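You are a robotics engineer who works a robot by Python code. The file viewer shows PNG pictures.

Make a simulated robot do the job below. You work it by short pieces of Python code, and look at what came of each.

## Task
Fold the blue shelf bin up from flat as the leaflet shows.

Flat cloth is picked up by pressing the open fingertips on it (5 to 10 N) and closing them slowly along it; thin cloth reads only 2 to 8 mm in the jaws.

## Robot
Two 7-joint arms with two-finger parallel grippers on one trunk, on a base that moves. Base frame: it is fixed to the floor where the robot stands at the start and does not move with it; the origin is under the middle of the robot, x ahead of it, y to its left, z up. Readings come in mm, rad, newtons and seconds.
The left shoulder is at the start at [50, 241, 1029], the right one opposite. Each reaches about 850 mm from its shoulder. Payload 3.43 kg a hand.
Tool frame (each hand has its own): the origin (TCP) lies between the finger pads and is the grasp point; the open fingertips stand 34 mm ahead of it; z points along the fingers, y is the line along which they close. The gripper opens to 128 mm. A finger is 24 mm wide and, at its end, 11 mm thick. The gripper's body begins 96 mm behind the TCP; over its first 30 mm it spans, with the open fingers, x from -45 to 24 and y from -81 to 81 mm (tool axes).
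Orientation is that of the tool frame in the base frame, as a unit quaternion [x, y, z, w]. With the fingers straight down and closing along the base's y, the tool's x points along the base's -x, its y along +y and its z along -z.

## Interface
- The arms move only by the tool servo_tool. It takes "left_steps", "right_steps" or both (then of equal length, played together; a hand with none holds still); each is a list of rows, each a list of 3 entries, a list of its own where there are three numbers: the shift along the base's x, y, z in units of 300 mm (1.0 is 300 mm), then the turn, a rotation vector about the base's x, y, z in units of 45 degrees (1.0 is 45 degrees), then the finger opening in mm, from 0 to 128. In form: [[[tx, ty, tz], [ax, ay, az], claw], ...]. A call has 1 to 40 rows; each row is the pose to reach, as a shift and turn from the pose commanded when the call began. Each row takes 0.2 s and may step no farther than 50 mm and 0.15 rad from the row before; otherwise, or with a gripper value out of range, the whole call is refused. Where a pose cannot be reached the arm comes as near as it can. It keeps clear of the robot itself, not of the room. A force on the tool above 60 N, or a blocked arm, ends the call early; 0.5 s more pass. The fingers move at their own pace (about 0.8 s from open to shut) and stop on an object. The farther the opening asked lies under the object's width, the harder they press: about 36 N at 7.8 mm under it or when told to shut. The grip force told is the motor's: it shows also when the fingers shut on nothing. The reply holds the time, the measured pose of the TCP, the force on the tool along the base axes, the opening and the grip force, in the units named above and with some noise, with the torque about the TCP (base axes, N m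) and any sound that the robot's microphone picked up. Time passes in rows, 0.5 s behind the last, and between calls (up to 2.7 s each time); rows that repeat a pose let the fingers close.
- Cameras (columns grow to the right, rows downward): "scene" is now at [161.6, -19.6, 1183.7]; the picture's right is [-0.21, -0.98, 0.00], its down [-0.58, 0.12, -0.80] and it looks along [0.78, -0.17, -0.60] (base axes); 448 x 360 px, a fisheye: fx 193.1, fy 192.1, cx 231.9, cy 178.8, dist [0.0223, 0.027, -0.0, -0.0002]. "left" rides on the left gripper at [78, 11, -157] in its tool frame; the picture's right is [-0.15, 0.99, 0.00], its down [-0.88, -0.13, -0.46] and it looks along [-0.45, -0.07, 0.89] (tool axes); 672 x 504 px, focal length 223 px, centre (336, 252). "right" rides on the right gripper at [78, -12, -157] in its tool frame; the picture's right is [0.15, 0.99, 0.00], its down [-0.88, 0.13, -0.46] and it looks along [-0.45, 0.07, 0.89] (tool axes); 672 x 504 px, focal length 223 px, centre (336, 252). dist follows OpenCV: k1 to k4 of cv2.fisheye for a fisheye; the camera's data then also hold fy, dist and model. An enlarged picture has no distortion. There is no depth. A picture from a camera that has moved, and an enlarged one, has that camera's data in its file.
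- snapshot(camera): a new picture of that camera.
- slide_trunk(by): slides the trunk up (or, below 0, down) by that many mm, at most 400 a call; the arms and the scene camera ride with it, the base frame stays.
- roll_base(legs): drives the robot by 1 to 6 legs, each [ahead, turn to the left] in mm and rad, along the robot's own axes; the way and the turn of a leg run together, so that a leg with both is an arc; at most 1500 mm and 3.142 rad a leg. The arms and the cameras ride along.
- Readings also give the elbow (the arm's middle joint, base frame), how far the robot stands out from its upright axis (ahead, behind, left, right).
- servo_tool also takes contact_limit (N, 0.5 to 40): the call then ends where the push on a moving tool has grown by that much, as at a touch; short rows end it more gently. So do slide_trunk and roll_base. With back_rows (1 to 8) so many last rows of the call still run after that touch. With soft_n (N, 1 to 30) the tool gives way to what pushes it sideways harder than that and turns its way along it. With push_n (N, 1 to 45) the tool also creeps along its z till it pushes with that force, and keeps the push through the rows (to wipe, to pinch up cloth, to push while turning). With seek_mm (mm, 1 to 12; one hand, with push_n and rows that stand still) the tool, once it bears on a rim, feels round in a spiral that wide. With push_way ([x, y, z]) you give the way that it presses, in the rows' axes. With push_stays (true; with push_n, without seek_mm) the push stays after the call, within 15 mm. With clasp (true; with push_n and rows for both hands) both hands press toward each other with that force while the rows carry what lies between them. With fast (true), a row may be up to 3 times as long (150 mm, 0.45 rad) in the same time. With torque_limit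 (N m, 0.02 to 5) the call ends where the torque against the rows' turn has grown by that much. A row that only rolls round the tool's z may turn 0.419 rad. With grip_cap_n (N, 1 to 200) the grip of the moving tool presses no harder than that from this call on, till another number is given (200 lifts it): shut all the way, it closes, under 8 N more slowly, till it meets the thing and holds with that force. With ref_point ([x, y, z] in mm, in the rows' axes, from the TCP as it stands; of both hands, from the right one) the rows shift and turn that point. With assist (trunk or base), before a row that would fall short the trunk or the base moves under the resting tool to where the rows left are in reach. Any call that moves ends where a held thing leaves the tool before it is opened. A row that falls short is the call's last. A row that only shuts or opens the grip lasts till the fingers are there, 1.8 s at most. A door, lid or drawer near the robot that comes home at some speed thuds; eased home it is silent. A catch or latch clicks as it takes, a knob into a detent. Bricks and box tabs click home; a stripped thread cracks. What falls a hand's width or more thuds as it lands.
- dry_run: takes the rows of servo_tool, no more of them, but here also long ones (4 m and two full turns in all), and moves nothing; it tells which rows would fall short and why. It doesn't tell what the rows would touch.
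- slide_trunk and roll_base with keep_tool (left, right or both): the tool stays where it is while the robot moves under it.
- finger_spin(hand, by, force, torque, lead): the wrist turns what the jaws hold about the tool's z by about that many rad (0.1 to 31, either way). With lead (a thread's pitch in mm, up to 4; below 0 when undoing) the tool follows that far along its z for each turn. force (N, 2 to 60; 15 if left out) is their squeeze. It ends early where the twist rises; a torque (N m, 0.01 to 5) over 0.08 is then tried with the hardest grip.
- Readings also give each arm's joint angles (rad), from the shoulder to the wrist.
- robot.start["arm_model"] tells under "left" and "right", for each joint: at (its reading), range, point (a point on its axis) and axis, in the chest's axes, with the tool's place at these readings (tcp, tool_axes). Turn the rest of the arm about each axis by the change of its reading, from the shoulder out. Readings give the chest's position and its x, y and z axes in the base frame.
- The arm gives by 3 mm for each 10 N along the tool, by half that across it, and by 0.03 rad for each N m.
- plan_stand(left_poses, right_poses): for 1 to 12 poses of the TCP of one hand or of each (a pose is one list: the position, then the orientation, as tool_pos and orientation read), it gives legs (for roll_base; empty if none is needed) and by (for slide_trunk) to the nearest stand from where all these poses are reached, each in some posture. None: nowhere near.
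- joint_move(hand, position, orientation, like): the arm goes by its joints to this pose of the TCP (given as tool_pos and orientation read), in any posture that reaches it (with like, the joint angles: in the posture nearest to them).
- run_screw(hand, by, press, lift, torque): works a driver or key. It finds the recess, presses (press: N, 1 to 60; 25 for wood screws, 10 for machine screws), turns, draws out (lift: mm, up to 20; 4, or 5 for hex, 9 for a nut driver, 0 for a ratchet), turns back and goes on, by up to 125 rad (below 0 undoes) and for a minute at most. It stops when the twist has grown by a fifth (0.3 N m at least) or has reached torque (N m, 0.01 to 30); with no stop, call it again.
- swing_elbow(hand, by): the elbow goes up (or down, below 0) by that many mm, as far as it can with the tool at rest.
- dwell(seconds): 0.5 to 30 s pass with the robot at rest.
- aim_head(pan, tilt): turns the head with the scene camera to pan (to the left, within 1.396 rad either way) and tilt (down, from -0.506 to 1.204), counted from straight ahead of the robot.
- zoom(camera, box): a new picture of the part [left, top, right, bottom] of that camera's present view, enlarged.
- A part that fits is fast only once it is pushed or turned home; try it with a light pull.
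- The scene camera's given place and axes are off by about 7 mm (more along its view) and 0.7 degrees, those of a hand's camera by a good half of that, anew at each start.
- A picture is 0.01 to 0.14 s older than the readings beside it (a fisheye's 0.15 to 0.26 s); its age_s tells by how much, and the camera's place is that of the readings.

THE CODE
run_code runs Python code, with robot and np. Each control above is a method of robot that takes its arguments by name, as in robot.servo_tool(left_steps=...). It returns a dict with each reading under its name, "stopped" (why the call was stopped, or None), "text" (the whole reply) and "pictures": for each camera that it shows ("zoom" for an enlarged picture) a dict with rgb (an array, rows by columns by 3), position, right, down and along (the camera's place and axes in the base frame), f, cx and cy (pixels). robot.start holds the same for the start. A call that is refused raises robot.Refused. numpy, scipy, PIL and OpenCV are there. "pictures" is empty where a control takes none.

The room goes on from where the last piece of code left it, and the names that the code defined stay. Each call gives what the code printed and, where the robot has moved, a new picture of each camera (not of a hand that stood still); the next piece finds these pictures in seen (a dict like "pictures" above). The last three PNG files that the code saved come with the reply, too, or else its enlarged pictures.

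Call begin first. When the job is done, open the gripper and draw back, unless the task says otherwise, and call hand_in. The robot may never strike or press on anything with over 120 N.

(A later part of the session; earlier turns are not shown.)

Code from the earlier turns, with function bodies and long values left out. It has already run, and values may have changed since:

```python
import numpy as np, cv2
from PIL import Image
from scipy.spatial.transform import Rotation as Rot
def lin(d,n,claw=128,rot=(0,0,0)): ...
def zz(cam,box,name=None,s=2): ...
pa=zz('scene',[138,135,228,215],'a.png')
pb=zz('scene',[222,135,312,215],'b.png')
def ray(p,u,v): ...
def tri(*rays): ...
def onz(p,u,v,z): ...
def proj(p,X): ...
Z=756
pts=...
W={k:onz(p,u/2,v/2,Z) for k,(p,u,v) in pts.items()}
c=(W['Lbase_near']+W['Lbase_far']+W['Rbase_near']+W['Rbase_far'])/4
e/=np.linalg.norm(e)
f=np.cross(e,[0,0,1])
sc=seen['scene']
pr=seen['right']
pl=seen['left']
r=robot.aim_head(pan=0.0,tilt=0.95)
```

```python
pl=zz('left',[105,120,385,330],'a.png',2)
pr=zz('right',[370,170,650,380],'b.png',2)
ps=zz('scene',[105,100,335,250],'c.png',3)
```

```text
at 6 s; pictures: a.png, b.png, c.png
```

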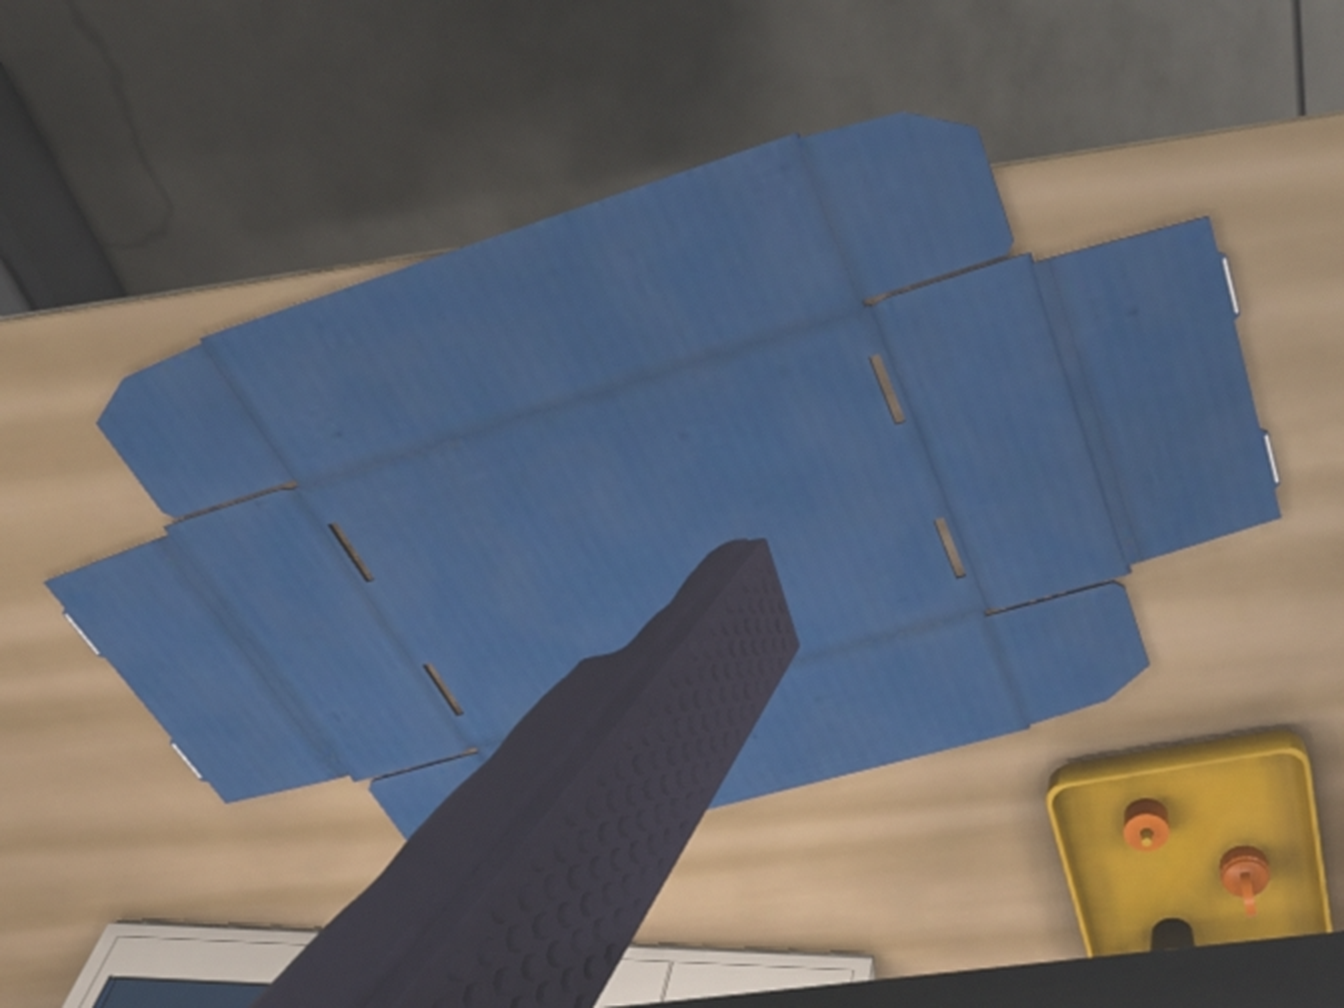

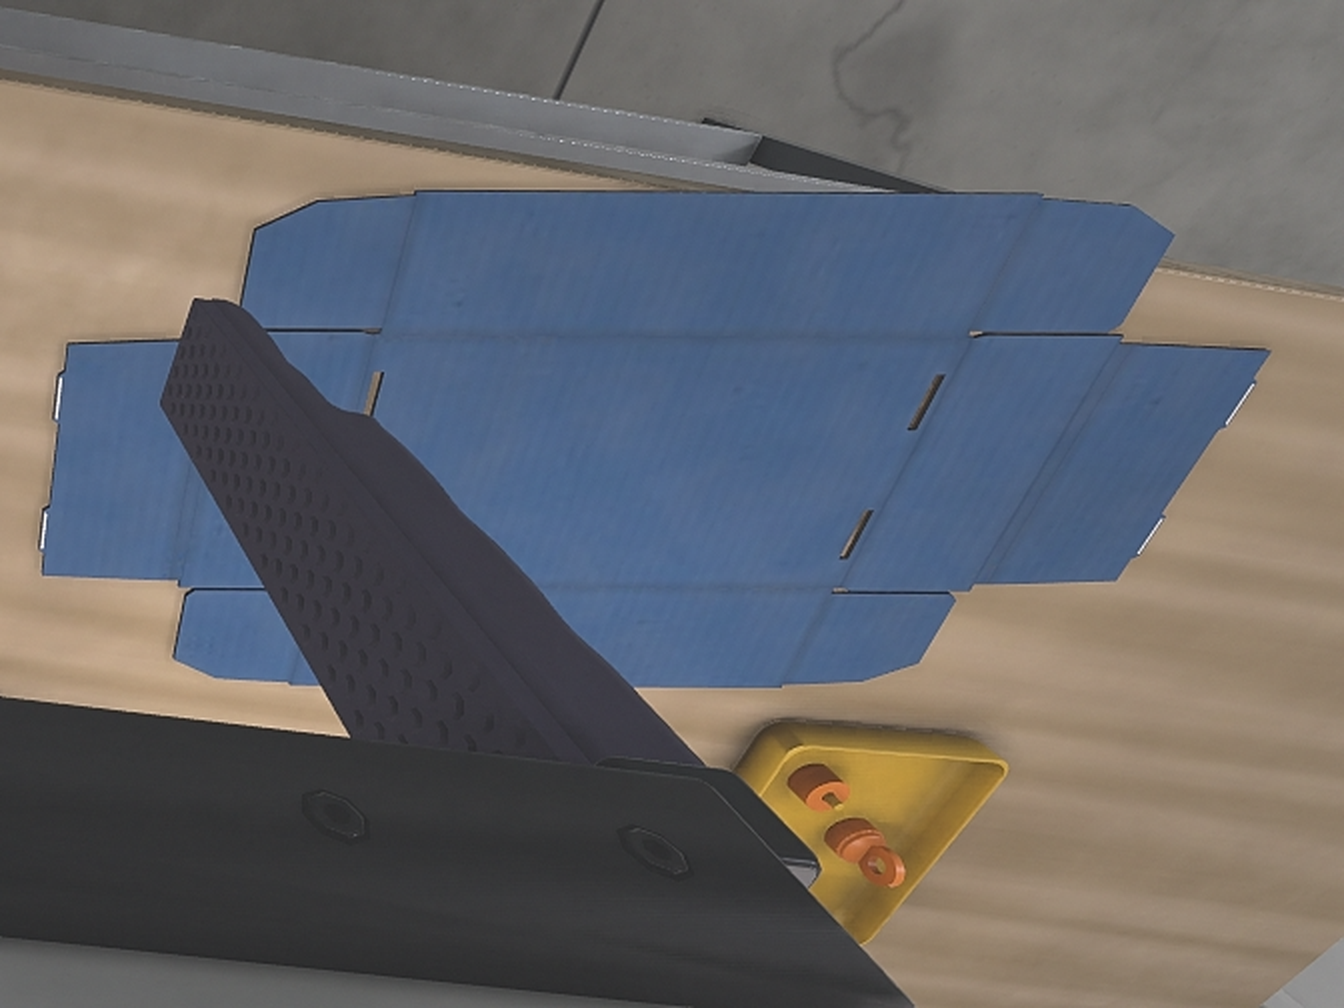

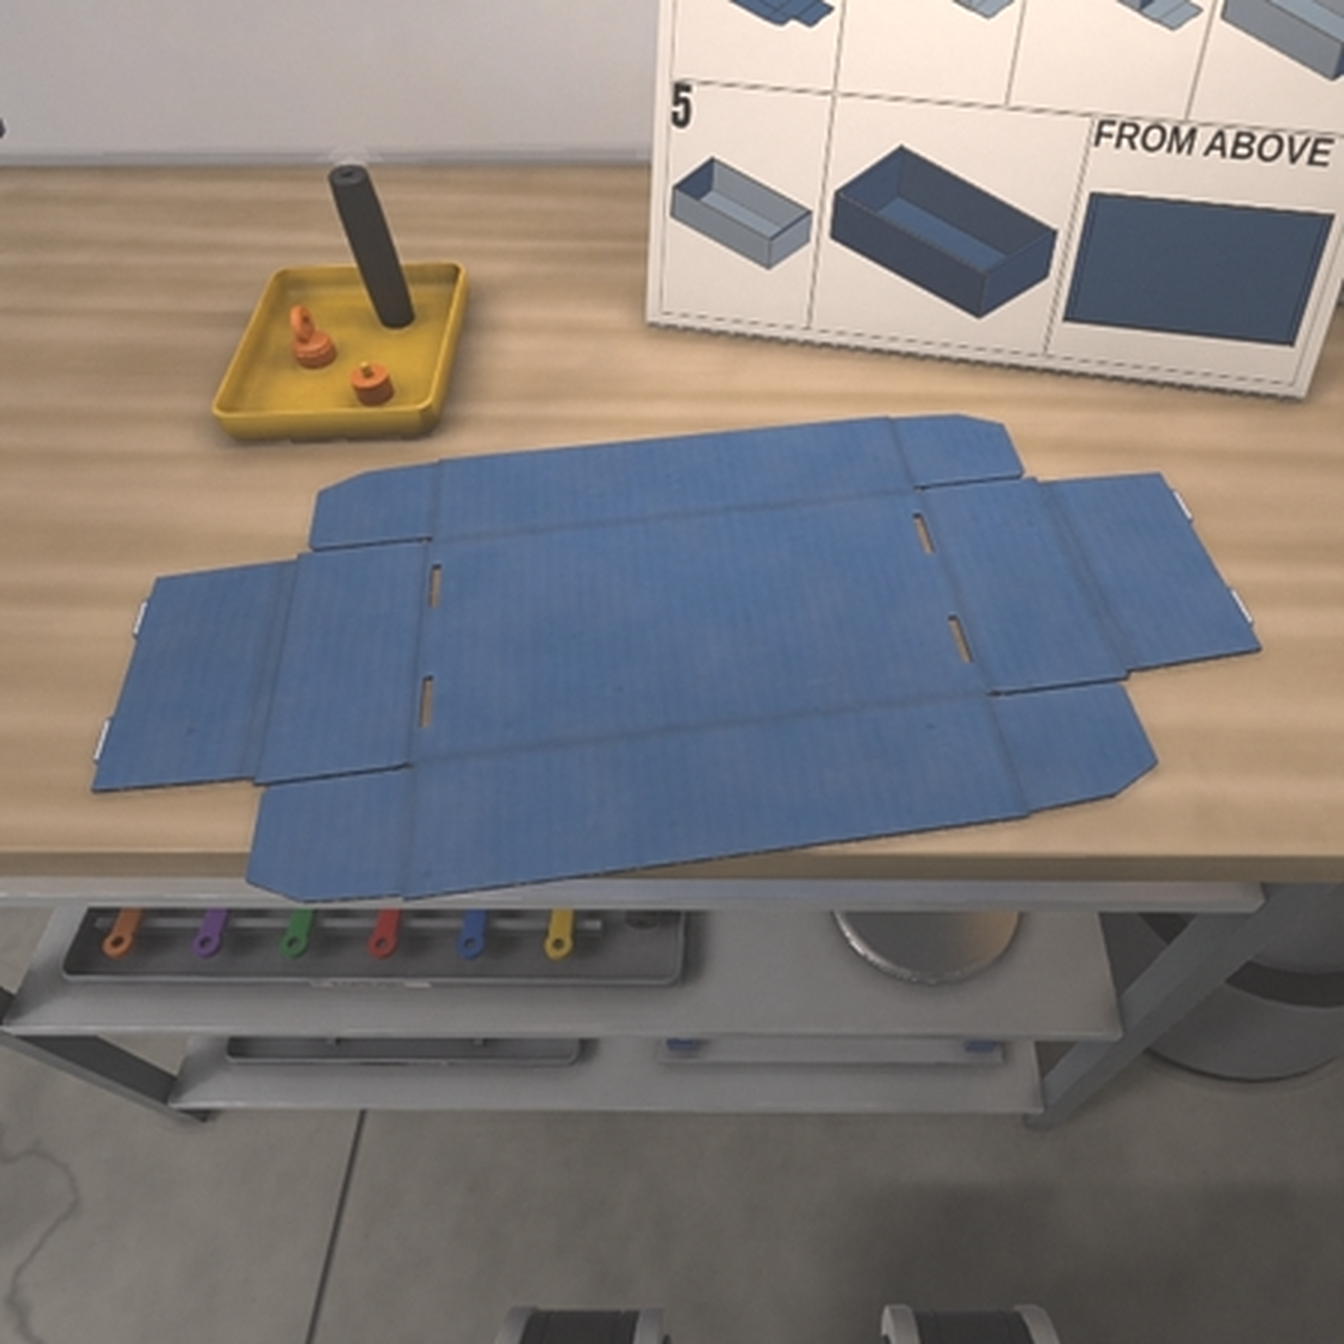

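```python
HD=-0.203
RT=Rot.from_euler('z',HD).as_matrix(); OT=np.array([244.,-49.,0])
def toT(X): return RT.T@(np.array(X,float)-OT)
def toB(X): return RT@np.array(X,float)+OT
obs={'Lflap_near':((1210,217),(1270,350),(92,790)),
'Lflap_far':((1280,517),(1116,580),(157,577)),
'Rflap_near':((44,582),(67,343),(1261,649)),
'Rflap_far':((226,802),(43,574),(1160,473)),
'Lwall_near':((799,135),(1043,194),(404,898)),
'Rwall_near':((202,338),(415,192),(1028,815)),
'Lwall_far':((1029,728),(782,687),(440,460)),
'Lslot_near':((888,389),(926,402),(427,701)),
'Lslot_far':((950,547),(856,534),(435,585)),
'Lear_near_tip':((979,128),(1175,235),(247,880)),
'Rear_near_tip':((97,424),(254,230),(1157,762)),
'Lend_near':((1031,255),(1122,335),(254,784)),
}
for k,(a,b,c) in obs.items():
    rl=ray(pl,a[0]/2,a[1]/2);rr=ray(pr,b[0]/2,b[1]/2);rs=ray(ps,c[0]/3,c[1]/3)
    X,e=tri(rl,rr,rs);X2,e2=tri(rl,rr)
    print(k,toT(X),e,toT(X2),e2,toT(onz(pl,a[0]/2,a[1]/2,756))[:2],toT(onz(pr,b[0]/2,b[1]/2,756))[:2],toT(onz(ps,c[0]/3,c[1]/3,756))[:2])
for uv in [(0,322),(1344,116)]: print(toT(onz(pl,uv[0]/2,uv[1]/2,753)))
for uv in [(0,851),(1344,856),(648,325),(1305,398),(232,440),(430,437)]: print(toT(onz(ps,uv[0]/3,uv[1]/3,753)))
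print(toT(tri(ray(ps,652/3,0),ray(pa,812/2,0))[0]))
```

```text
Lflap_near [375.8 315.1 776.1] [1.8, 5.3, 6.4] [377.3 314.8 781.9] [0.4, 0.4] [379.9 316.7] [383.9 354.4] [380.8 325.5]
Lflap_far [507.  332.8 778.1] [1.5, 4.0, 5.0] [507.  332.6 782.7] [0.3, 0.3] [517.5 335.6] [521.3 374.7] [521.6 346.3]
Rflap_near [ 452.8 -243.8  782. ] [7.1, 5.6, 11.0] [ 456.3 -237.6  779.5] [0.5, 0.5] [ 462.6 -264.3] [ 466.5 -230.5] [ 469.8 -272.1]
Rflap_far [ 582.2 -224.5  782.8] [7.1, 5.2, 10.6] [ 585.3 -218.3  780.4] [0.8, 0.8] [ 598.4 -244.7] [ 603.3 -209.8] [ 611.3 -252.2]
Lwall_near [322.6 159.4 776.4] [2.6, 6.5, 8.2] [325.  162.4 781.5] [0.3, 0.3] [324.7 155.7] [328.5 192.8] [324.8 160.8]
Rwall_near [ 360.6 -112.6  779.5] [5.8, 6.8, 10.5] [ 363.6 -105.7  779.6] [1.1, 1.1] [ 364.5 -125.7] [369.7 -91.8] [ 367.8 -129. ]
Lwall_far [600.6 198.6 778.9] [2.5, 4.1, 6.0] [600.2 201.3 782. ] [0.2, 0.2] [615.9 196.6] [619.5 234.6] [622.8 203.6]
Lslot_near [424.5 170.  777.8] [2.1, 5.3, 6.8] [425.4 172.7 782.1] [0.6, 0.6] [430.6 166.4] [435.  204.6] [434.4 173. ]
Lslot_far [499.9 180.7 778.6] [2.0, 4.4, 5.8] [500.1 183.2 782. ] [0.6, 0.6] [509.5 177.6] [514.  215.6] [515.7 185.2]
Lear_near_tip [330.8 229.5 776.6] [1.9, 6.3, 7.7] [333.  231.  782.4] [0.6, 0.6] [332.8 228.1] [337.4 266.5] [333.5 234.8]
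Rear_near_tip [ 387.4 -176.2  781.2] [6.4, 6.3, 10.8] [ 390.6 -169.5  780.1] [0.7, 0.7] [ 393.4 -193.4] [ 397.8 -158.6] [ 397.7 -198.1]
Lend_near [379.3 241.3 775.9] [2.1, 5.4, 6.9] [380.8 242.3 781.3] [0.1, 0.1] [383.8 240.1] [387.2 276.9] [384.3 247.5]
[ 345.3 -212.2  753. ]
[350.2 374.4 753. ]
[349.4 357.6 753. ]
[ 347.9 -274.8  753. ]
[775.4  82.  753. ]
[ 690.8 -371.5  753. ]
[645.8 345.1 753. ]
[649.  216.2 753. ]
[-417.   -31.7 1325.8]
at 6 s; pictures: none, as the robot has not moved
```

```python
from scipy.spatial.transform import Slerp
TIP=34.0
LAST={}
def upd(r):
    for k,v in r.items():
        if k not in('pictures',): LAST[k]=v
    return r
def meas(h):
    p=toT(LAST[h+'_tool_pos']);R=RT.T@Rot.from_quat(LAST[h+'_orientation']).as_matrix()
    return p,R
def force(h): return RT.T@np.array(LAST[h+'_force'])
CMD={};CLAW={'left':128,'right':128}
def sync(h,comp=False):
    p,R=meas(h)
    CMD[h]=(p.copy(),R.copy())
R0=np.diag([-1.,1,-1])
def ori(yaw=0,pitch=0,roll=0):
    # yaw about z first, then pitch (fingers toward +x), then roll (fingers toward +y); degrees
    return Rot.from_euler('x',roll,degrees=True).as_matrix()@Rot.from_euler('y',-pitch,degrees=True).as_matrix()@Rot.from_euler('z',yaw,degrees=True).as_matrix()@R0
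def tcp(pt,R,off=(0,0,TIP)): return np.array(pt,float)-R@np.array(off,float)
def interp(h,wps,step,astep):
    out=[];p0,Ra=CMD[h];c0=CLAW[h]
    for w in wps:
        p1,Rb=np.array(w[0],float),w[1]; c=w[2] if len(w)>2 and w[2] is not None else c0
        rv=Rot.from_matrix(Rb@Ra.T).as_rotvec()
        n=max(1,int(np.ceil(np.linalg.norm(p1-p0)/step-1e-6)),int(np.ceil(np.linalg.norm(rv)/astep-1e-6)))
        for i in range(1,n+1):
            out.append((p0+(p1-p0)*i/n,Rot.from_rotvec(rv*i/n).as_matrix()@Ra,c))
        p0,Ra,c0=p1,Rb,c
    return out
def rows(h,seq):
    p0,Ra=CMD[h];out=[];prev=np.zeros(3)
    for p,R,c in seq:
        rv=Rot.from_matrix(R@Ra.T).as_rotvec()
        a=np.linalg.norm(rv)
        if a>1e-6:
            alt=rv*(1-2*np.pi/a)
            if np.linalg.norm(alt-prev)<np.linalg.norm(rv-prev): rv=alt
        prev=rv
        out.append([[float(x) for x in RT@(p-p0)/300],[float(x) for x in RT@rv/(np.pi/4)],float(c)])
    return out
def status(hs=('left','right')):
    for h in hs:
        p,R=meas(h);pc,Rc=CMD[h]
        print(f"{h}: tip {p+R[:,2]*TIP} err {p-pc} aerr {np.degrees(Rot.from_matrix(R@Rc.T).as_rotvec())} F {force(h)} Tq {np.round(RT.T@np.array(LAST[h+'_ft_torque'])*100)}cNm open {LAST[h+'_opening']} grip {LAST[h+'_grip_force']} q {[round(x,2) for x in LAST[h+'_joint angles']]} elb {toT(LAST[h+'_elbow'])}")
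KNOWN=('time_s','left_','right_','left joints','right joints','trunk travel','robot x','stands out','chest','head pan')
def extra(r):
    for l in r['text'].split('\n'):
        if not l.startswith(KNOWN) and l.strip(): print('  >>',l)
def go(left=None,right=None,step=35,astep=0.12,dry=False,quiet=False,hold=0,**kw):
    seqs={h:interp(h,w,step,astep) for h,w in(('left',left),('right',right)) if w is not None}
    n=max(len(s) for s in seqs.values())+hold
    for h in seqs: seqs[h]+= [seqs[h][-1]]*(n-len(seqs[h]))
    if dry:
        idx=list(range(n)) if n<=40 else [int(round(x)) for x in np.linspace(0,n-1,40)]
        r=robot.dry_run(**{h+'_steps':rows(h,[s[i] for i in idx]) for h,s in seqs.items()});print(r['text']);return r
    for k in range(0,n,40):
        r=upd(robot.servo_tool(**{h+'_steps':rows(h,s[k:k+40]) for h,s in seqs.items()},**kw))
        for h,s in seqs.items():
            e=s[k:k+40][-1]
            CMD[h]=(e[0],e[1]);CLAW[h]=e[2]
            if r['stopped'] or 'push_n' in kw or 'soft_n' in kw: sync(h)
        extra(r)
        if r['stopped']: print('STOPPED',r['stopped']);break
    if not quiet: status(list(seqs))
    return r
upd(robot.dwell(seconds=0.5));sync('left');sync('right');status()
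R=ori()
go(left=[(tcp([450,400,900],R),R,0),(tcp([450,400,815],R),R,0)],dry=True)
```

```text
left: tip [ 401.1  270.8 1043.6] err [0. 0. 0.] aerr [0. 0. 0.] F [ 0.8  0.5 -0.7] Tq [0. 0. 1.]cNm open 128.2 grip 0.0 q [2.47, 0.83, -1.87, 1.61, -0.96, 1.92, -2.35] elb [ 195.5  455.7 1198.2]
right: tip [ 347.  -362.1 1042.2] err [0. 0. 0.] aerr [0. 0. 0.] F [0.6 0.6 0.1] Tq [ 1. -2.  4.]cNm open 127.9 grip 0.0 q [2.75, 1.08, -2.11, 1.73, -0.97, 2.01, -2.51] elb [ 123.5 -506.  1171.7]
every row is in reach
at 6 s; pictures: scene
```

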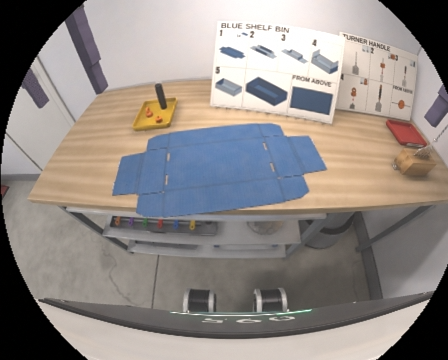

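```python
go(left=[(tcp([450,390,900],R),R,0),(tcp([450,390,815],R),R,0)])
r=go(left=[(tcp([450,390,765],R),R,0)],step=2,contact_limit=3)
upd(robot.dwell(seconds=0.5));status(['left'])
```

```text
left: tip [452.6 389.8 814.4] err [ 2.5 -0.4 -0.6] aerr [ 0.2 -0.1 -0.1] F [-0.6  0.1  0.5] Tq [-1. -1. -1.]cNm open 0.0 grip 26.2 q [2.1, 1.15, -2.07, 1.71, -1.37, 1.53, -2.64] elb [ 181.2  516.1 1091.9]
  >> stopped in row 20 (left hand): the force on the tool changed by as much as was asked; the commanded pose now lies on the row's line, as far along as the tool got
STOPPED stopped in row 20 (left hand): the force on the tool changed by as much as was asked; the commanded pose now lies on the row's line, as far along as the tool got
left: tip [450.2 390.  779.4] err [0. 0. 0.] aerr [0. 0. 0.] F [ 0.2 -0.5 -0.2] Tq [-1.  3. -1.]cNm open 0.0 grip 26.0 q [2.03, 1.16, -2.09, 1.72, -1.41, 1.45, -2.63] elb [ 183.2  516.5 1083.2]
left: tip [450.2 389.9 779.4] err [ 0.  -0.1  0. ] aerr [0. 0. 0.] F [-0.4  0.3 -0.4] Tq [-1. -2. -4.]cNm open 0.0 grip 26.6 q [2.03, 1.16, -2.09, 1.73, -1.41, 1.45, -2.63] elb [ 183.2  516.5 1083.2]
at 13 s; pictures: scene, left
```

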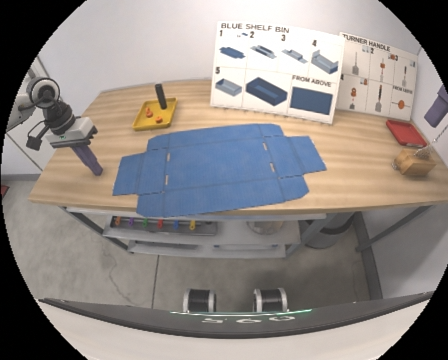

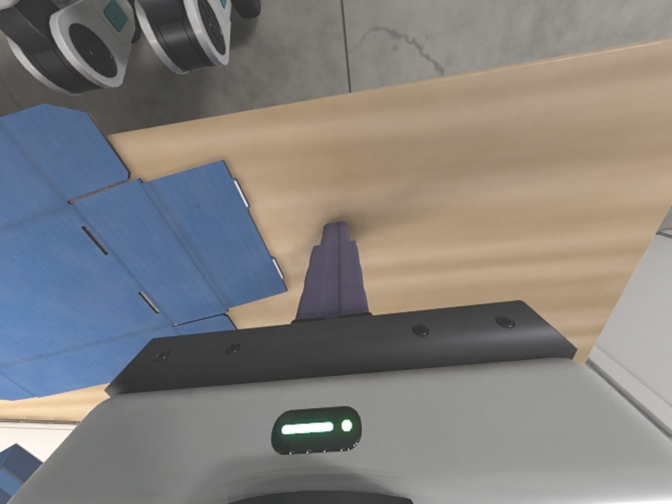

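```python
for z in (778.5,777.5,776.5):
    go(left=[(tcp([450,390,z],R),R,0)],hold=3)
pl2=zz('left',[0,90,320,330],'a.png',2)
go(left=[(tcp([450,390,860],R),R,0)])
ZB=781.8
L={k:toT(onz(pl,a[0]/2,a[1]/2,ZB)) for k,(a,b,c) in obs.items()}
more={'Lbase_near':(868,303),'Lbase_far':(987,613),'Rbase_near':(296,486),'Rbase_far':(476,750),'Rslot_near':(351,552),'Rslot_far':(443,689),
'Lend_far':(1131,572),'Rend_near':(165,527),'Rend_far':(354,781),'Lear_near_ch':(908,112),'Lear_near_in':(1013,243),'Lear_far_tip':(1150,664),'tabL1a':(1226,257),'tabL1b':(1239,313),'tabL2a':(1270,433),'tabL2b':(1279,482),
'creaseLa':(1042,300),'creaseLb':(1060,297),'crL':(888,345),'crN':(600,390)}
for k,a in more.items(): L[k]=toT(onz(pl,a[0]/2,a[1]/2,ZB))
c=(L['Lflap_near']+L['Lflap_far']+L['Rflap_near']+L['Rflap_far'])/4
e=(L['Lflap_near']+L['Lflap_far']-L['Rflap_near']-L['Rflap_far']);e/=np.linalg.norm(e);f=np.cross(e,[0,0,1])
print(c,np.degrees(np.arctan2(f[1],f[0])))
for k,v in L.items():print(k,np.array([(v-c)@f,(v-c)@e]))
for uv in [(0,322),(1344,116)]: print(toT(onz(pl,uv[0]/2,uv[1]/2,779)))
for uv in [(120,922),(872,958),(1060,765),(1300,728)]: print(toT(onz(pl,uv[0]/2,uv[1]/2,779)))
```

```text
left: tip [450.  389.9 779.4] err [-0.2 -0.1  0.9] aerr [ 0.  -0.2 -0.1] F [1.7 0.2 1.8] Tq [-1. -5.  2.]cNm open 0.0 grip 26.4 q [2.03, 1.16, -2.09, 1.73, -1.41, 1.45, -2.63] elb [ 183.2  516.5 1083.2]
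left: tip [449.9 389.9 779.4] err [-0.3 -0.1  1.9] aerr [ 0.  -0.2 -0.1] F [2.6 0.7 3.7] Tq [ 1. -1. -2.]cNm open 0.0 grip 26.4 q [2.03, 1.16, -2.09, 1.73, -1.41, 1.45, -2.63] elb [ 179.1  520.3 1082.9]
left: tip [449.9 389.9 779.4] err [-0.3 -0.1  2.9] aerr [ 0.  -0.2 -0.1] F [2.7 0.8 7. ] Tq [ 5. -1. -3.]cNm open 0.0 grip 27.0 q [2.03, 1.16, -2.09, 1.73, -1.41, 1.45, -2.63] elb [ 180.2  517.7 1083.7]
left: tip [450.7 389.8 859.1] err [ 0.8 -0.3 -0.9] aerr [ 0.2  0.1 -0.2] F [ 0.5 -0.6  0.3] Tq [ 3. -0.  0.]cNm open 0.0 grip 26.3 q [2.14, 1.14, -1.98, 1.68, -1.33, 1.66, -2.65] elb [ 180.8  514.8 1102.6]
[480.7  49.2 781.8] 8.016819239360736
Lflap_near [-65.7 277.5]
Lflap_far [ 65.7 277.1]
Rflap_near [ -64.9 -277.5]
Rflap_far [  64.9 -277.1]
Lwall_near [-138.7  134. ]
Rwall_near [-138.5 -134.8]
Lwall_far [139.5 133.9]
Lslot_near [-38.  130.1]
Lslot_far [ 37.4 130.1]
Lear_near_tip [-121.5  200.8]
Rear_near_tip [-120.3 -202. ]
Lend_near [-72.1 205.2]
Lbase_near [-73.3 135.5]
Lbase_far [ 73.7 135.1]
Rbase_near [ -72.  -137.1]
Rbase_far [  73.3 -136.2]
Rslot_near [ -37.7 -132.6]
Rslot_far [  37.5 -132.4]
Lend_far [ 72.6 205.6]
Rend_near [ -72.  -205.7]
Rend_far [  72.2 -206.1]
Lear_near_ch [-134.2  176.8]
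Lear_near_in [-78.5 199.8]
Lear_far_tip [121.6 201.2]
tabL1a [-49.2 280. ]
tabL1b [-26.4 280. ]
tabL2a [ 26.6 281.2]
tabL2b [ 49.4 280.2]
creaseLa [-54.3 204. ]
creaseLb [-53.3 211.5]
crL [-55.2 137. ]
crN [-72.2  12.8]
[ 344.2 -185.4  779. ]
[348.9 369.3 779. ]
[ 652.4 -319.5  779. ]
[739.3  85.5 779. ]
[626.  212.4 779. ]
[621.8 334.6 779. ]
at 17 s; pictures: scene, left, a.png
```

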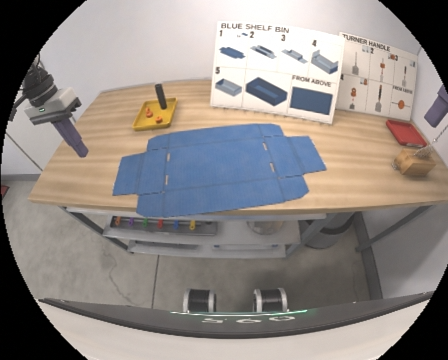

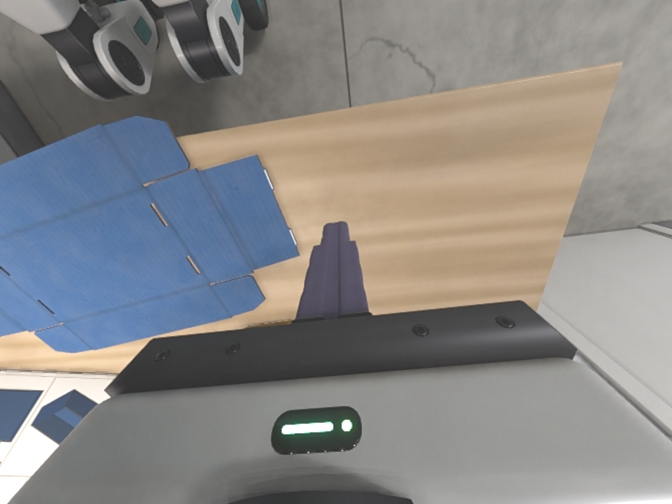

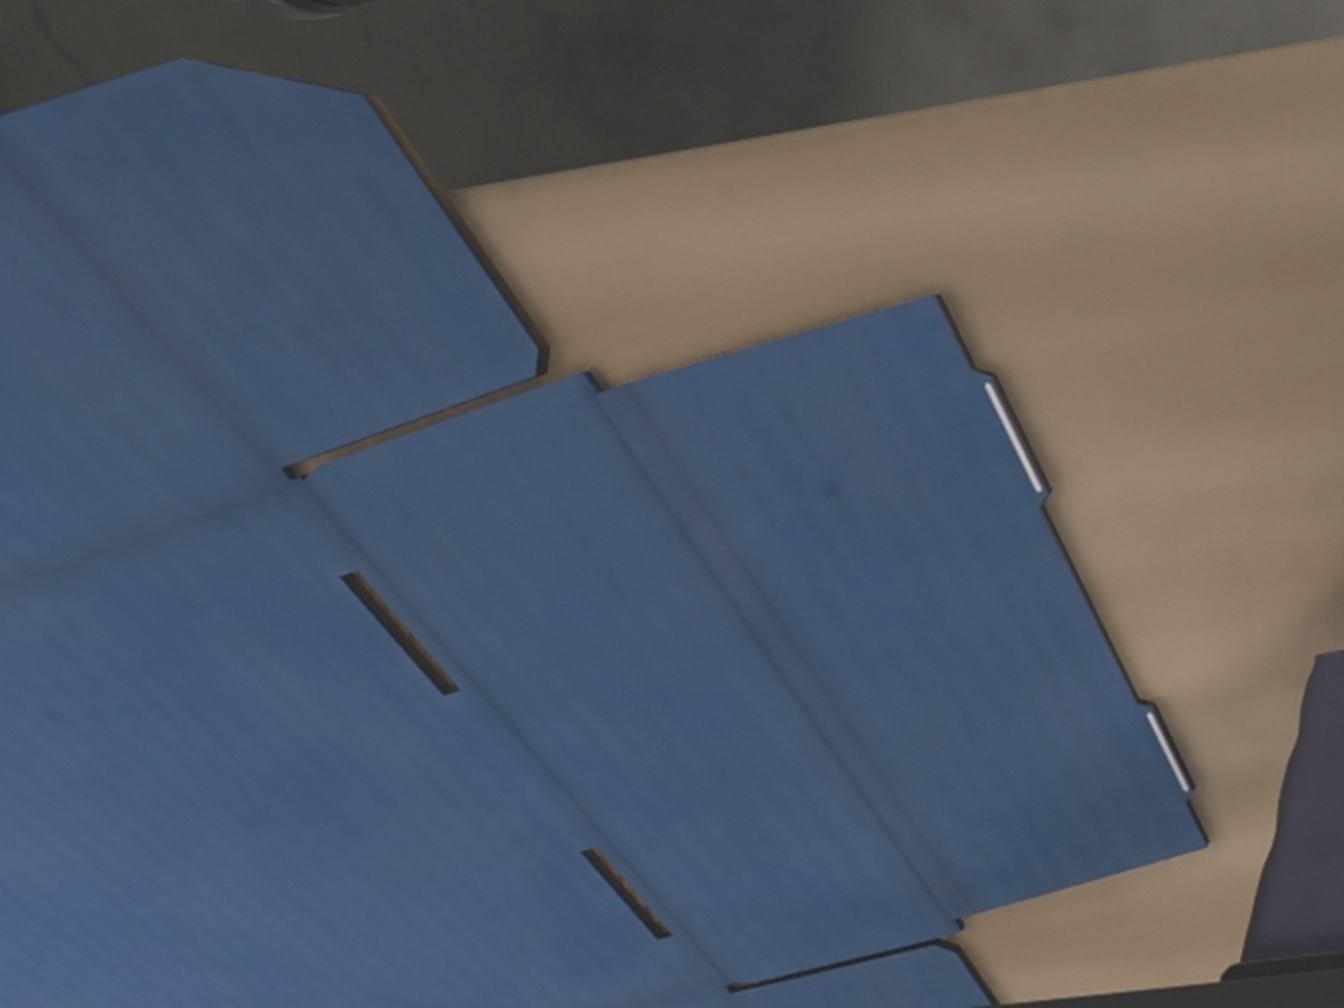

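```python
ZT=779.4; ZB=782.4
BOX=[480.7,49.2,8.0]
def Rz(a): return Rot.from_euler('z',a,degrees=True).as_matrix()
def bx(u,v,h=0,B=None):
    B=B or BOX
    return np.array([B[0],B[1],ZT])+Rz(B[2])@np.array([u,v,h],float)
Rr=ori(yaw=8)
go(right=[(tcp([430,-200,950],Rr),Rr,110),(tcp(bx(0,-50,60),Rr),Rr,110),(tcp(bx(0,-50,15),Rr),Rr,110)],hold=2)
r=go(right=[(tcp(bx(0,-50,-5),Rr),Rr,110)],step=2,contact_limit=3)
```

```text
right: tip [485.6   0.2 794.2] err [-2.   0.6 -0.2] aerr [-0.2  0.2 -0. ] F [ 0.1 -0.4  0.2] Tq [ 1. -2. -1.]cNm open 110.2 grip 0.1 q [2.0, 0.07, -2.08, 1.36, -1.02, 1.25, -2.2] elb [ 334.1 -245.8 1152.5]
  >> stopped in row 8 (right hand): the force on the tool changed by as much as was asked; the commanded pose now lies on the row's line, as far along as the tool got
STOPPED stopped in row 8 (right hand): the force on the tool changed by as much as was asked; the commanded pose now lies on the row's line, as far along as the tool got
right: tip [488.5  -1.3 782.8] err [0. 0. 0.] aerr [0. 0. 0.] F [-0.3  0.4  1.4] Tq [5. 0. 4.]cNm open 110.2 grip 0.1 q [1.99, 0.06, -2.11, 1.36, -1.01, 1.22, -2.2] elb [ 339.8 -245.3 1146.9]
at 23 s; pictures: scene, right
```

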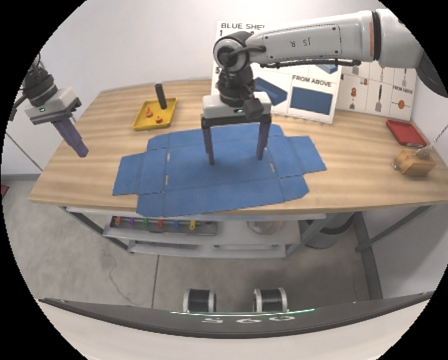

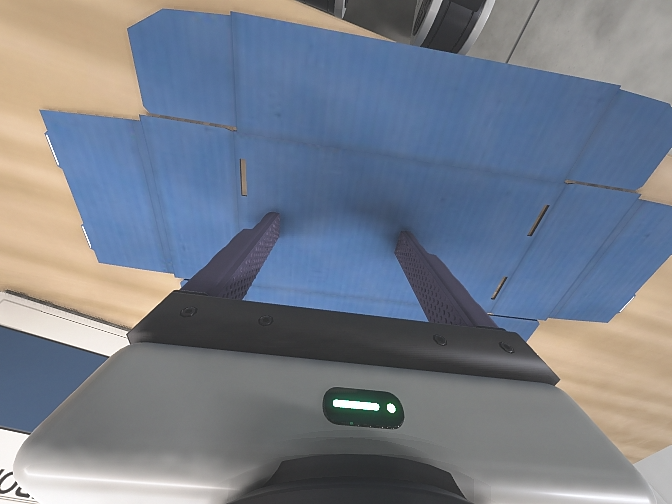

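```python
ZB=782.8
go(right=[(tcp([488.5,-1.3,ZB-3.5],Rr),Rr,110)],hold=2)
Rr=ori(yaw=0)
go(right=[(tcp([440.6,-51,ZB-3.5],Rr),Rr,110)],step=5,astep=0.02,hold=2)
```

```text
right: tip [488.5  -1.4 782.7] err [-0.2 -0.1  3.4] aerr [-0.1 -0.2 -0. ] F [ 0.8 -0.5  5.4] Tq [-2. 11.  7.]cNm open 110.1 grip 0.1 q [2.0, 0.06, -2.11, 1.37, -1.02, 1.21, -2.19] elb [ 338.1 -243.9 1148. ]
right: tip [441.2 -46.5 783.1] err [0.2 4.5 3.8] aerr [-0.1 -0.6  0.2] F [2.5 1.7 8. ] Tq [-5.  3.  4.]cNm open 110.2 grip 0.1 q [2.1, 0.23, -2.15, 1.7, -1.06, 1.12, -1.95] elb [ 317.9 -297.7 1173.3]
at 27 s; pictures: scene, right
```

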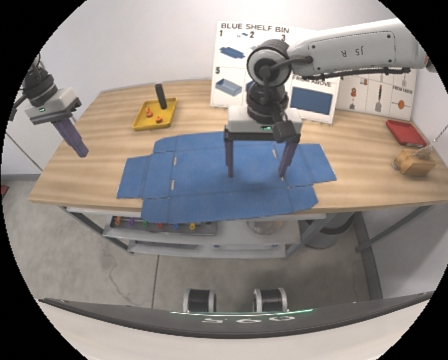

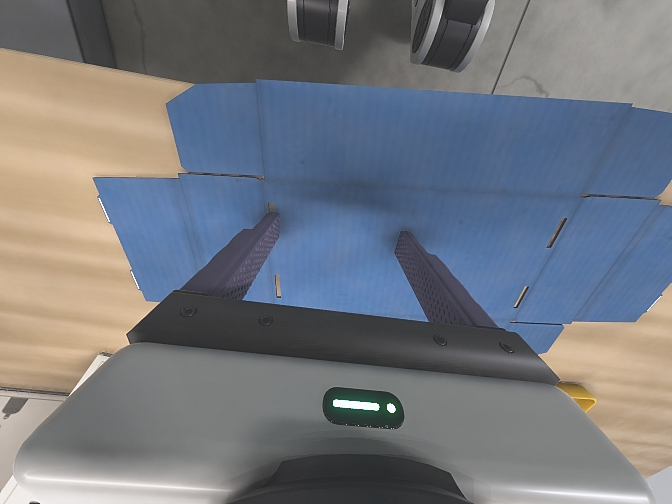

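```python
from scipy.optimize import least_squares
HW,HL,WH=72.5,138.0,66.5
def rx(a): return Rot.from_euler('x',a,degrees=True).as_matrix()
def ry(a): return Rot.from_euler('y',a,degrees=True).as_matrix()
ANG=dict(wN=0,wF=0,eNL=0,eNR=0,eFL=0,eFR=0,dL=0,dR=0,sL=0,sR=0,fL=0,fR=0)
def model(B,A,h=3.2):
    P={}
    P['base']=np.array([[-HW,-HL,0],[HW,-HL,0],[HW,HL,0],[-HW,HL,0]])
    for s,n in((-1,'N'),(1,'F')):
        a=np.radians(A['w'+n]);d=np.array([s*np.cos(a),0,np.sin(a)]);nn=np.array([-s*np.sin(a),0,np.cos(a)]);o=np.array([s*HW,0,0]);ev=np.array([0,1.,0])
        P['w'+n]=np.array([o-134.5*ev,o+134.5*ev,o+134.5*ev+WH*d,o-134.5*ev+WH*d])
        for t,m in((1,'L'),(-1,'R')):
            b=np.radians(A['e'+n+m]);g=t*ev*np.cos(b)+nn*np.sin(b);o2=o+t*134.5*ev
            P['e'+n+m]=np.array([o2+x*g+y*d for x,y in[(0,2),(63,2),(66.5,6),(66.5,48.5),(42.5,61.7),(0,64.5)]])
    for t,m in((1,'L'),(-1,'R')):
        o=np.array([0,t*HL,0]);eu=np.array([1.,0,0]);a=0
        for nm,ln,w in(('d',67.3,72.3),('s',7,65.3),('f',65,65.3)):
            a+=np.radians(A[nm+m]);d=np.array([0,t*np.cos(a),np.sin(a)])
            P[nm+m]=np.array([o-w*eu,o+w*eu,o+w*eu+ln*d,o-w*eu+ln*d]);o=o+ln*d
        for s,n in((-1,'N'),(1,'F')):
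            P['slot'+n+m]=np.array([[s*25,t*131.3,0],[s*50.5,t*131.3,0]])
    Rb=Rz(B[2]);o=np.array([B[0],B[1],ZT+h])
    return {k:(Rb@v.T).T+o for k,v in P.items()}
def overlay(p,name,B=None,A=None,s=2,crop=None):
    im=cv2.resize(p['rgb'],None,fx=s,fy=s,interpolation=cv2.INTER_CUBIC).copy()
    for k,v in model(B or BOX,A or ANG).items():
        pts=[]
        for i in range(len(v)):
            for t in np.linspace(0,1,6,endpoint=False): pts.append(v[i]*(1-t)+v[(i+1)%len(v)]*t)
        q=[proj(p,toB(x))*s for x in pts if (toB(x)-p['position'])@p['along']>10]
        if len(q)>1: cv2.polylines(im,[np.int32(np.array(q)*16)],True,(255,255,0),1,cv2.LINE_AA,4)
    if crop: im=im[crop[1]*s:crop[3]*s,crop[0]*s:crop[2]*s]
    Image.fromarray(im).save(name)
def fit(obs,free=(),B=None,A=None,pose=True):
    B=list(B or BOX);A=dict(A or ANG)
    def un(x):
        b=list(x[:3]) if pose else B;a=dict(A);a.update(zip(free,x[3:] if pose else x));return b,a
    def res(x):
        b,a=un(x);M=model(b,a);out=[]
        for p,k,i,u,v in obs:
            X=M[k].mean(0) if i is None else M[k][i]
            o,d=ray(p,u,v);w=toB(X)-o;out+=list(w-d*(w@d))
        return out
    s=least_squares(res,(B if pose else [])+[A[k] for k in free])
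    b,a=un(s.x);print('B',np.round(b,1),{k:round(a[k],1) for k in free},'res',np.linalg.norm(s.fun.reshape(-1,3),axis=1))
    return [float(x) for x in b],a
p=seen['right']
BOX,_=fit([(p,'wN',3,257,80),(p,'wN',2,632,103),(p,'fR',3,93,177),(p,'slotNL',None,557,233),(p,'slotFL',None,521,297),(p,'slotFR',None,278,286)])
overlay(p,'a.png')
```

```text
B [461.8  27.4   5.5] {} res [1.1 0.4 0.5 0.2 0.3 0.6]
at 27 s; pictures: a.png
```

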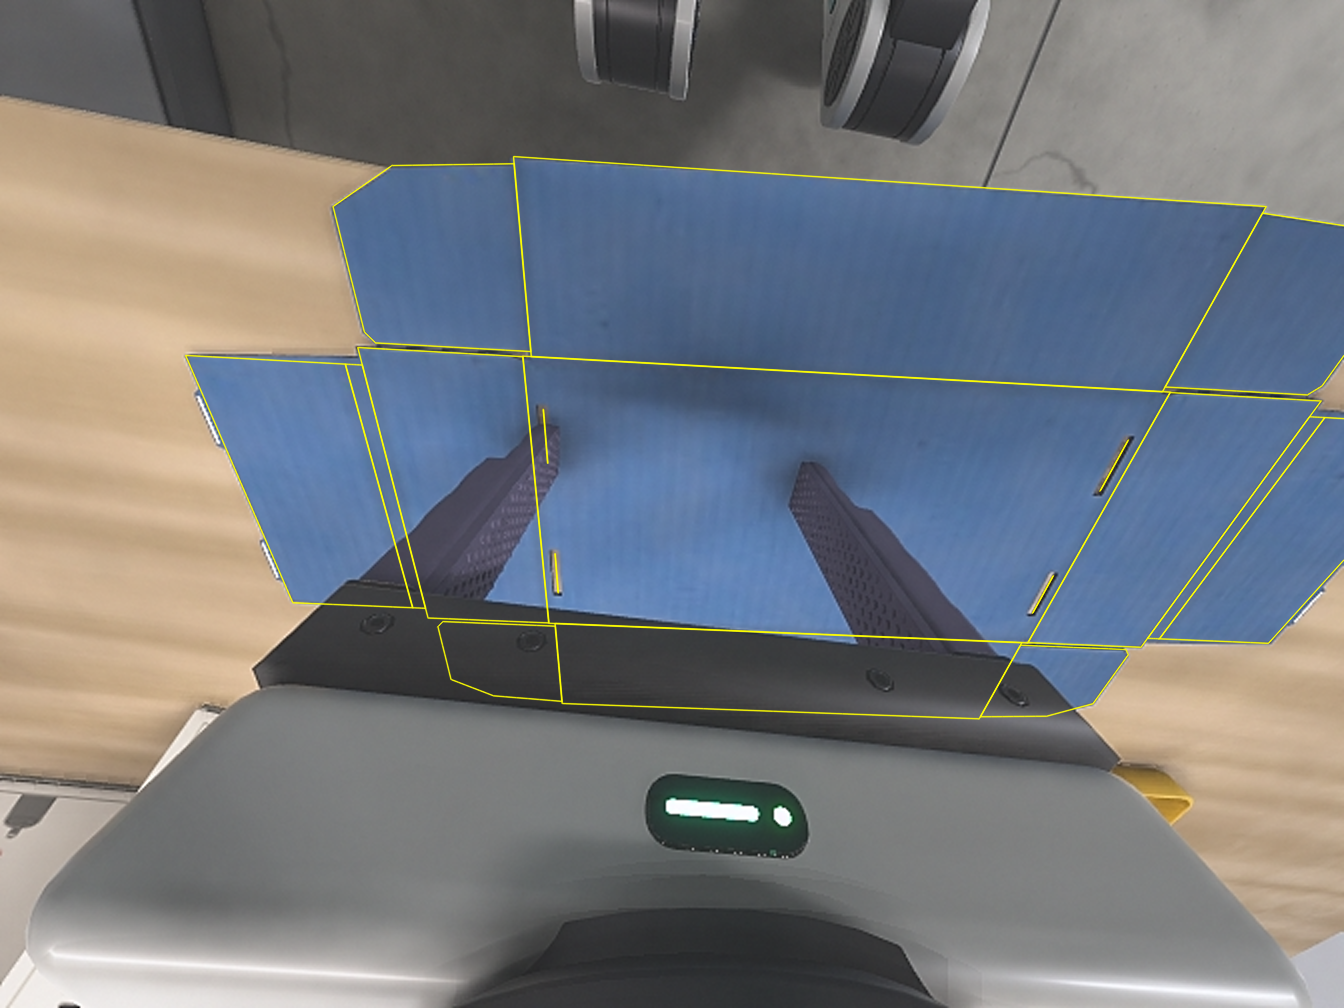

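```python
p,_R=CMD['right']
Rr=ori(yaw=BOX[2])
go(right=[(p+[0,0,15],_R),(tcp(bx(15,-60,14),Rr),Rr,110)],hold=1,quiet=True)
go(right=[(tcp(bx(15,-60,3.4-6.5),Rr),Rr,110)],step=3,hold=3)
Rl=Rz(BOX[2])@ori(pitch=40)
C=(-12,0,34)
path=[(tcp(bx(-150,250,90),Rl,C),Rl,0),(tcp(bx(-165,80,60),Rl,C),Rl,0),(tcp(bx(-165,80,-22),Rl,C),Rl,0),(tcp(bx(-128,80,-22),Rl,C),Rl,0)]
go(left=path,dry=True)
```

```text
right: tip [482.  -29.  783.2] err [-0.5  1.9  6.9] aerr [ 0.  -0.1 -0.4] F [-1.5 -2.7 14.2] Tq [-2. 12.  5.]cNm open 110.1 grip 0.1 q [2.02, 0.15, -2.12, 1.47, -1.04, 1.19, -2.15] elb [ 335.8 -273.6 1155.2]
left hand would fall short: row 4, 5, 6, 7, 8, 9, 10, 11, 12, 13, 14, 15, 16, 17 (row 4: joint 4 at its end (1 is at the shoulder); short by 3.0 mm and 0.017 rad; no clear posture reaches the last pose from here; it does with the base -100.0 mm ahead and 0.0 to the left; it does with the tool turned by [0.052, 0.524, 0.0] rad about the base axes; with assist the robot looks for a place from which the rows are in reach)
at 30 s; pictures: scene, right
```

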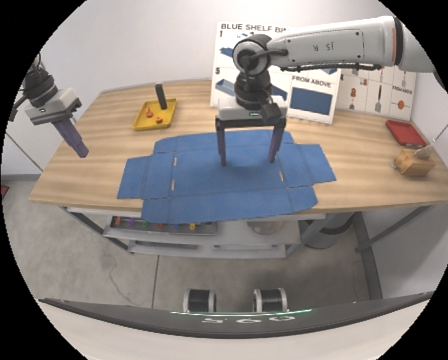

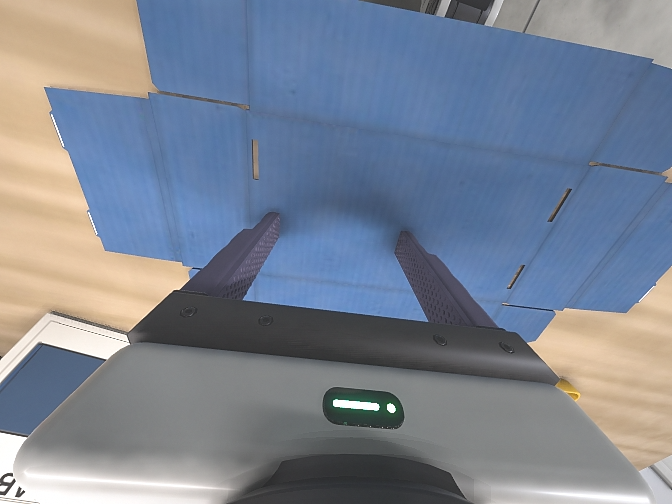

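```python
r=upd(robot.slide_trunk(by=110,keep_tool='both'));extra(r);status()
Rl=Rz(BOX[2])@ori(pitch=40)@rx(20)
print(Rl[:,2]*100)
if Rl[1,2]>0: Rl=Rz(BOX[2])@ori(pitch=40)@rx(-20)
print(Rl[:,2]*100)
path=[(tcp(bx(-140,250,90),Rl,C),Rl,0),(tcp(bx(-160,80,60),Rl,C),Rl,0),(tcp(bx(-160,80,-22),Rl,C),Rl,0),(tcp(bx(-128,80,-22),Rl,C),Rl,0)]
go(left=path,dry=True)
```

```text
left: tip [449.1 390.3 860.1] err [-1.   0.3  0.1] aerr [ 0.  -0.1 -0.1] F [0.4 0.2 1.2] Tq [ 0. -5.  0.]cNm open 0.0 grip 26.6 q [1.93, 1.17, -2.06, 1.73, -1.46, 1.39, -2.62] elb [ 184.   519.2 1175.4]
right: tip [482.1 -28.9 783.2] err [-0.4  2.   6.9] aerr [ 0.  -0.1 -0.4] F [-2.5 -3.1 15. ] Tq [-2.  9.  2.]cNm open 110.1 grip 0.2 q [1.83, 0.09, -2.25, 1.43, -1.16, 1.0, -2.11] elb [ 353.3 -254.4 1205.2]
[ 63.4 -28.2 -72. ]
[ 63.4 -28.2 -72. ]
left hand would fall short: row 5, 6, 7, 8, 9, 10, 11, 12, 13, 14, 15, 16 (row 5: joint 4 at its end (1 is at the shoulder); short by 23.0 mm and 0.07 rad; no clear posture reaches the last pose from here; it does with the base -100.0 mm ahead and 0.0 to the left; it does with the tool turned by [-0.192, 0.017, -0.175] rad about the base axes; with assist the robot looks for a place from which the rows are in reach)
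at 32 s; pictures: scene
```

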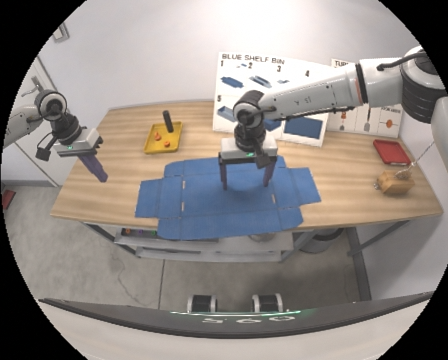

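```python
AM=robot.start['arm_model']
def fk(h,q,full=False):
    m=AM[h];R=np.eye(3);t=np.zeros(3);pts=[]
    for i in range(7):
        a=np.array(m['axis'][i]);a=a/np.linalg.norm(a);p=np.array(m['point'][i]);pts.append(R@p+t)
        Ri=Rot.from_rotvec(a*(q[i]-m['at'][i])).as_matrix()
        t=t+R@(p-Ri@p);R=R@Ri
    Rc=RT.T@np.array(LAST['chest axes']).T;oc=toT(LAST['chest position'])
    P=Rc@(R@np.array(m['tcp'])+t)+oc;Rt=Rc@R@np.array(m['tool_axes']).T
    if full: return P,Rt,[Rc@x+oc for x in pts]
    return P,Rt
def ik(h,p,R,q0=None,shift=(0,0,0)):
    q0=np.array(q0 if q0 is not None else LAST[h+'_joint angles']);rg=np.array(AM[h]['range'])
    q0=np.clip(q0,rg[:,0]+1e-3,rg[:,1]-1e-3)
    def res(q):
        P,Rt=fk(h,q);return np.r_[(P+shift-p)/10,Rot.from_matrix(Rt@R.T).as_rotvec()*30,(q-q0)*0.05]
    s=least_squares(res,q0,bounds=(rg[:,0],rg[:,1]),max_nfev=60)
    return s.x,np.linalg.norm(s.fun[:3])*10,np.linalg.norm(s.fun[3:6])/30
for h in('left','right'):
    P,Rt,pts=fk(h,LAST[h+'_joint angles'],True);print(P,meas(h)[0],pts[1],pts[3],pts[5])
def fq(q): return [round(float(x),2) for x in q]
for pit,sl in[(40,20),(35,35),(30,40),(40,40),(35,45)]:
    Rl=Rz(BOX[2])@ori(pitch=pit)@rx(sl)
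    for pt in [(-150,80,40),(-128,80,-22),(-50,80,45)]:
        q,e,a=ik('left',tcp(bx(*pt),Rl,C),Rl);print(pit,sl,pt,fq(q),round(e,1),round(a,3),fk('left',q,True)[2][5])
```

```text
[449.4 389.9 893.9] [449.  390.3 894.1] [  50.6  240.2 1141.3] [ 182.7  518.5 1181.1] [ 449.4  389.4 1129.9]
[481.2 -30.3 817.4] [482.  -28.9 817.2] [  50.8 -242.  1141.3] [ 353.7 -253.4 1209.5] [ 481.1  -30.2 1053.4]
40 20 (-150, 80, 40) [1.65, -0.07, -2.57, 2.51, -2.86, 1.63, -0.2] 51.7 0.074 [136.1 119.2 969.8]
40 20 (-128, 80, -22) [-0.7, 0.17, -0.18, 2.5, -2.86, 1.03, -3.0] 21.9 0.111 [157.8 215.9 937.7]
40 20 (-50, 80, 45) [0.99, 0.94, -1.59, 2.51, -2.86, 1.29, -1.49] 5.0 0.025 [ 231.4  177.7 1018.9]
35 35 (-150, 80, 40) [-0.23, 1.07, -0.66, 2.51, -2.86, 0.69, -2.04] 38.5 0.061 [179.2 246.5 954.8]
35 35 (-128, 80, -22) [-0.38, 0.88, -0.54, 2.45, -2.86, 0.77, -2.25] 0.0 0.0 [175.6 235.7 931.6]
35 35 (-50, 80, 45) [1.12, 1.19, -1.75, 2.44, -2.8, 0.69, -1.53] 0.0 0.0 [253.3 243.2 998.7]
30 40 (-150, 80, 40) [0.48, 1.32, -1.33, 2.51, -2.86, 0.51, -1.68] 24.6 0.047 [195.7 265.7 969.1]
30 40 (-128, 80, -22) [0.1, 1.18, -1.01, 2.41, -2.86, 0.56, -1.85] 0.0 0.0 [196.6 256.5 930.5]
30 40 (-50, 80, 45) [1.16, 1.23, -1.75, 2.37, -2.53, 0.51, -1.71] 0.0 0.0 [274.3 264.  997.5]
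40 40 (-150, 80, 40) [-0.52, 1.03, -0.44, 2.51, -2.86, 0.52, -2.23] 22.9 0.043 [158.7 261.3 943.2]
40 40 (-128, 80, -22) [-0.46, 0.93, -0.51, 2.39, -2.86, 0.52, -2.31] 0.0 0.0 [168.4 253.7 908.1]
40 40 (-50, 80, 45) [0.63, 1.24, -1.32, 2.4, -2.86, 0.54, -1.72] 0.0 0.0 [246.1 261.3 975.1]
35 45 (-150, 80, 40) [-0.22, 1.28, -0.7, 2.51, -2.86, 0.4, -1.92] 11.6 0.024 [175.9 277.2 956.1]
35 45 (-128, 80, -22) [-0.15, 1.15, -0.8, 2.34, -2.84, 0.37, -2.03] 0.0 0.0 [189.5 273.2 906.9]
35 45 (-50, 80, 45) [0.94, 1.28, -1.6, 2.33, -2.65, 0.35, -1.77] 0.0 0.0 [267.1 280.7 973.9]
at 32 s; pictures: none, as the robot has not moved
```

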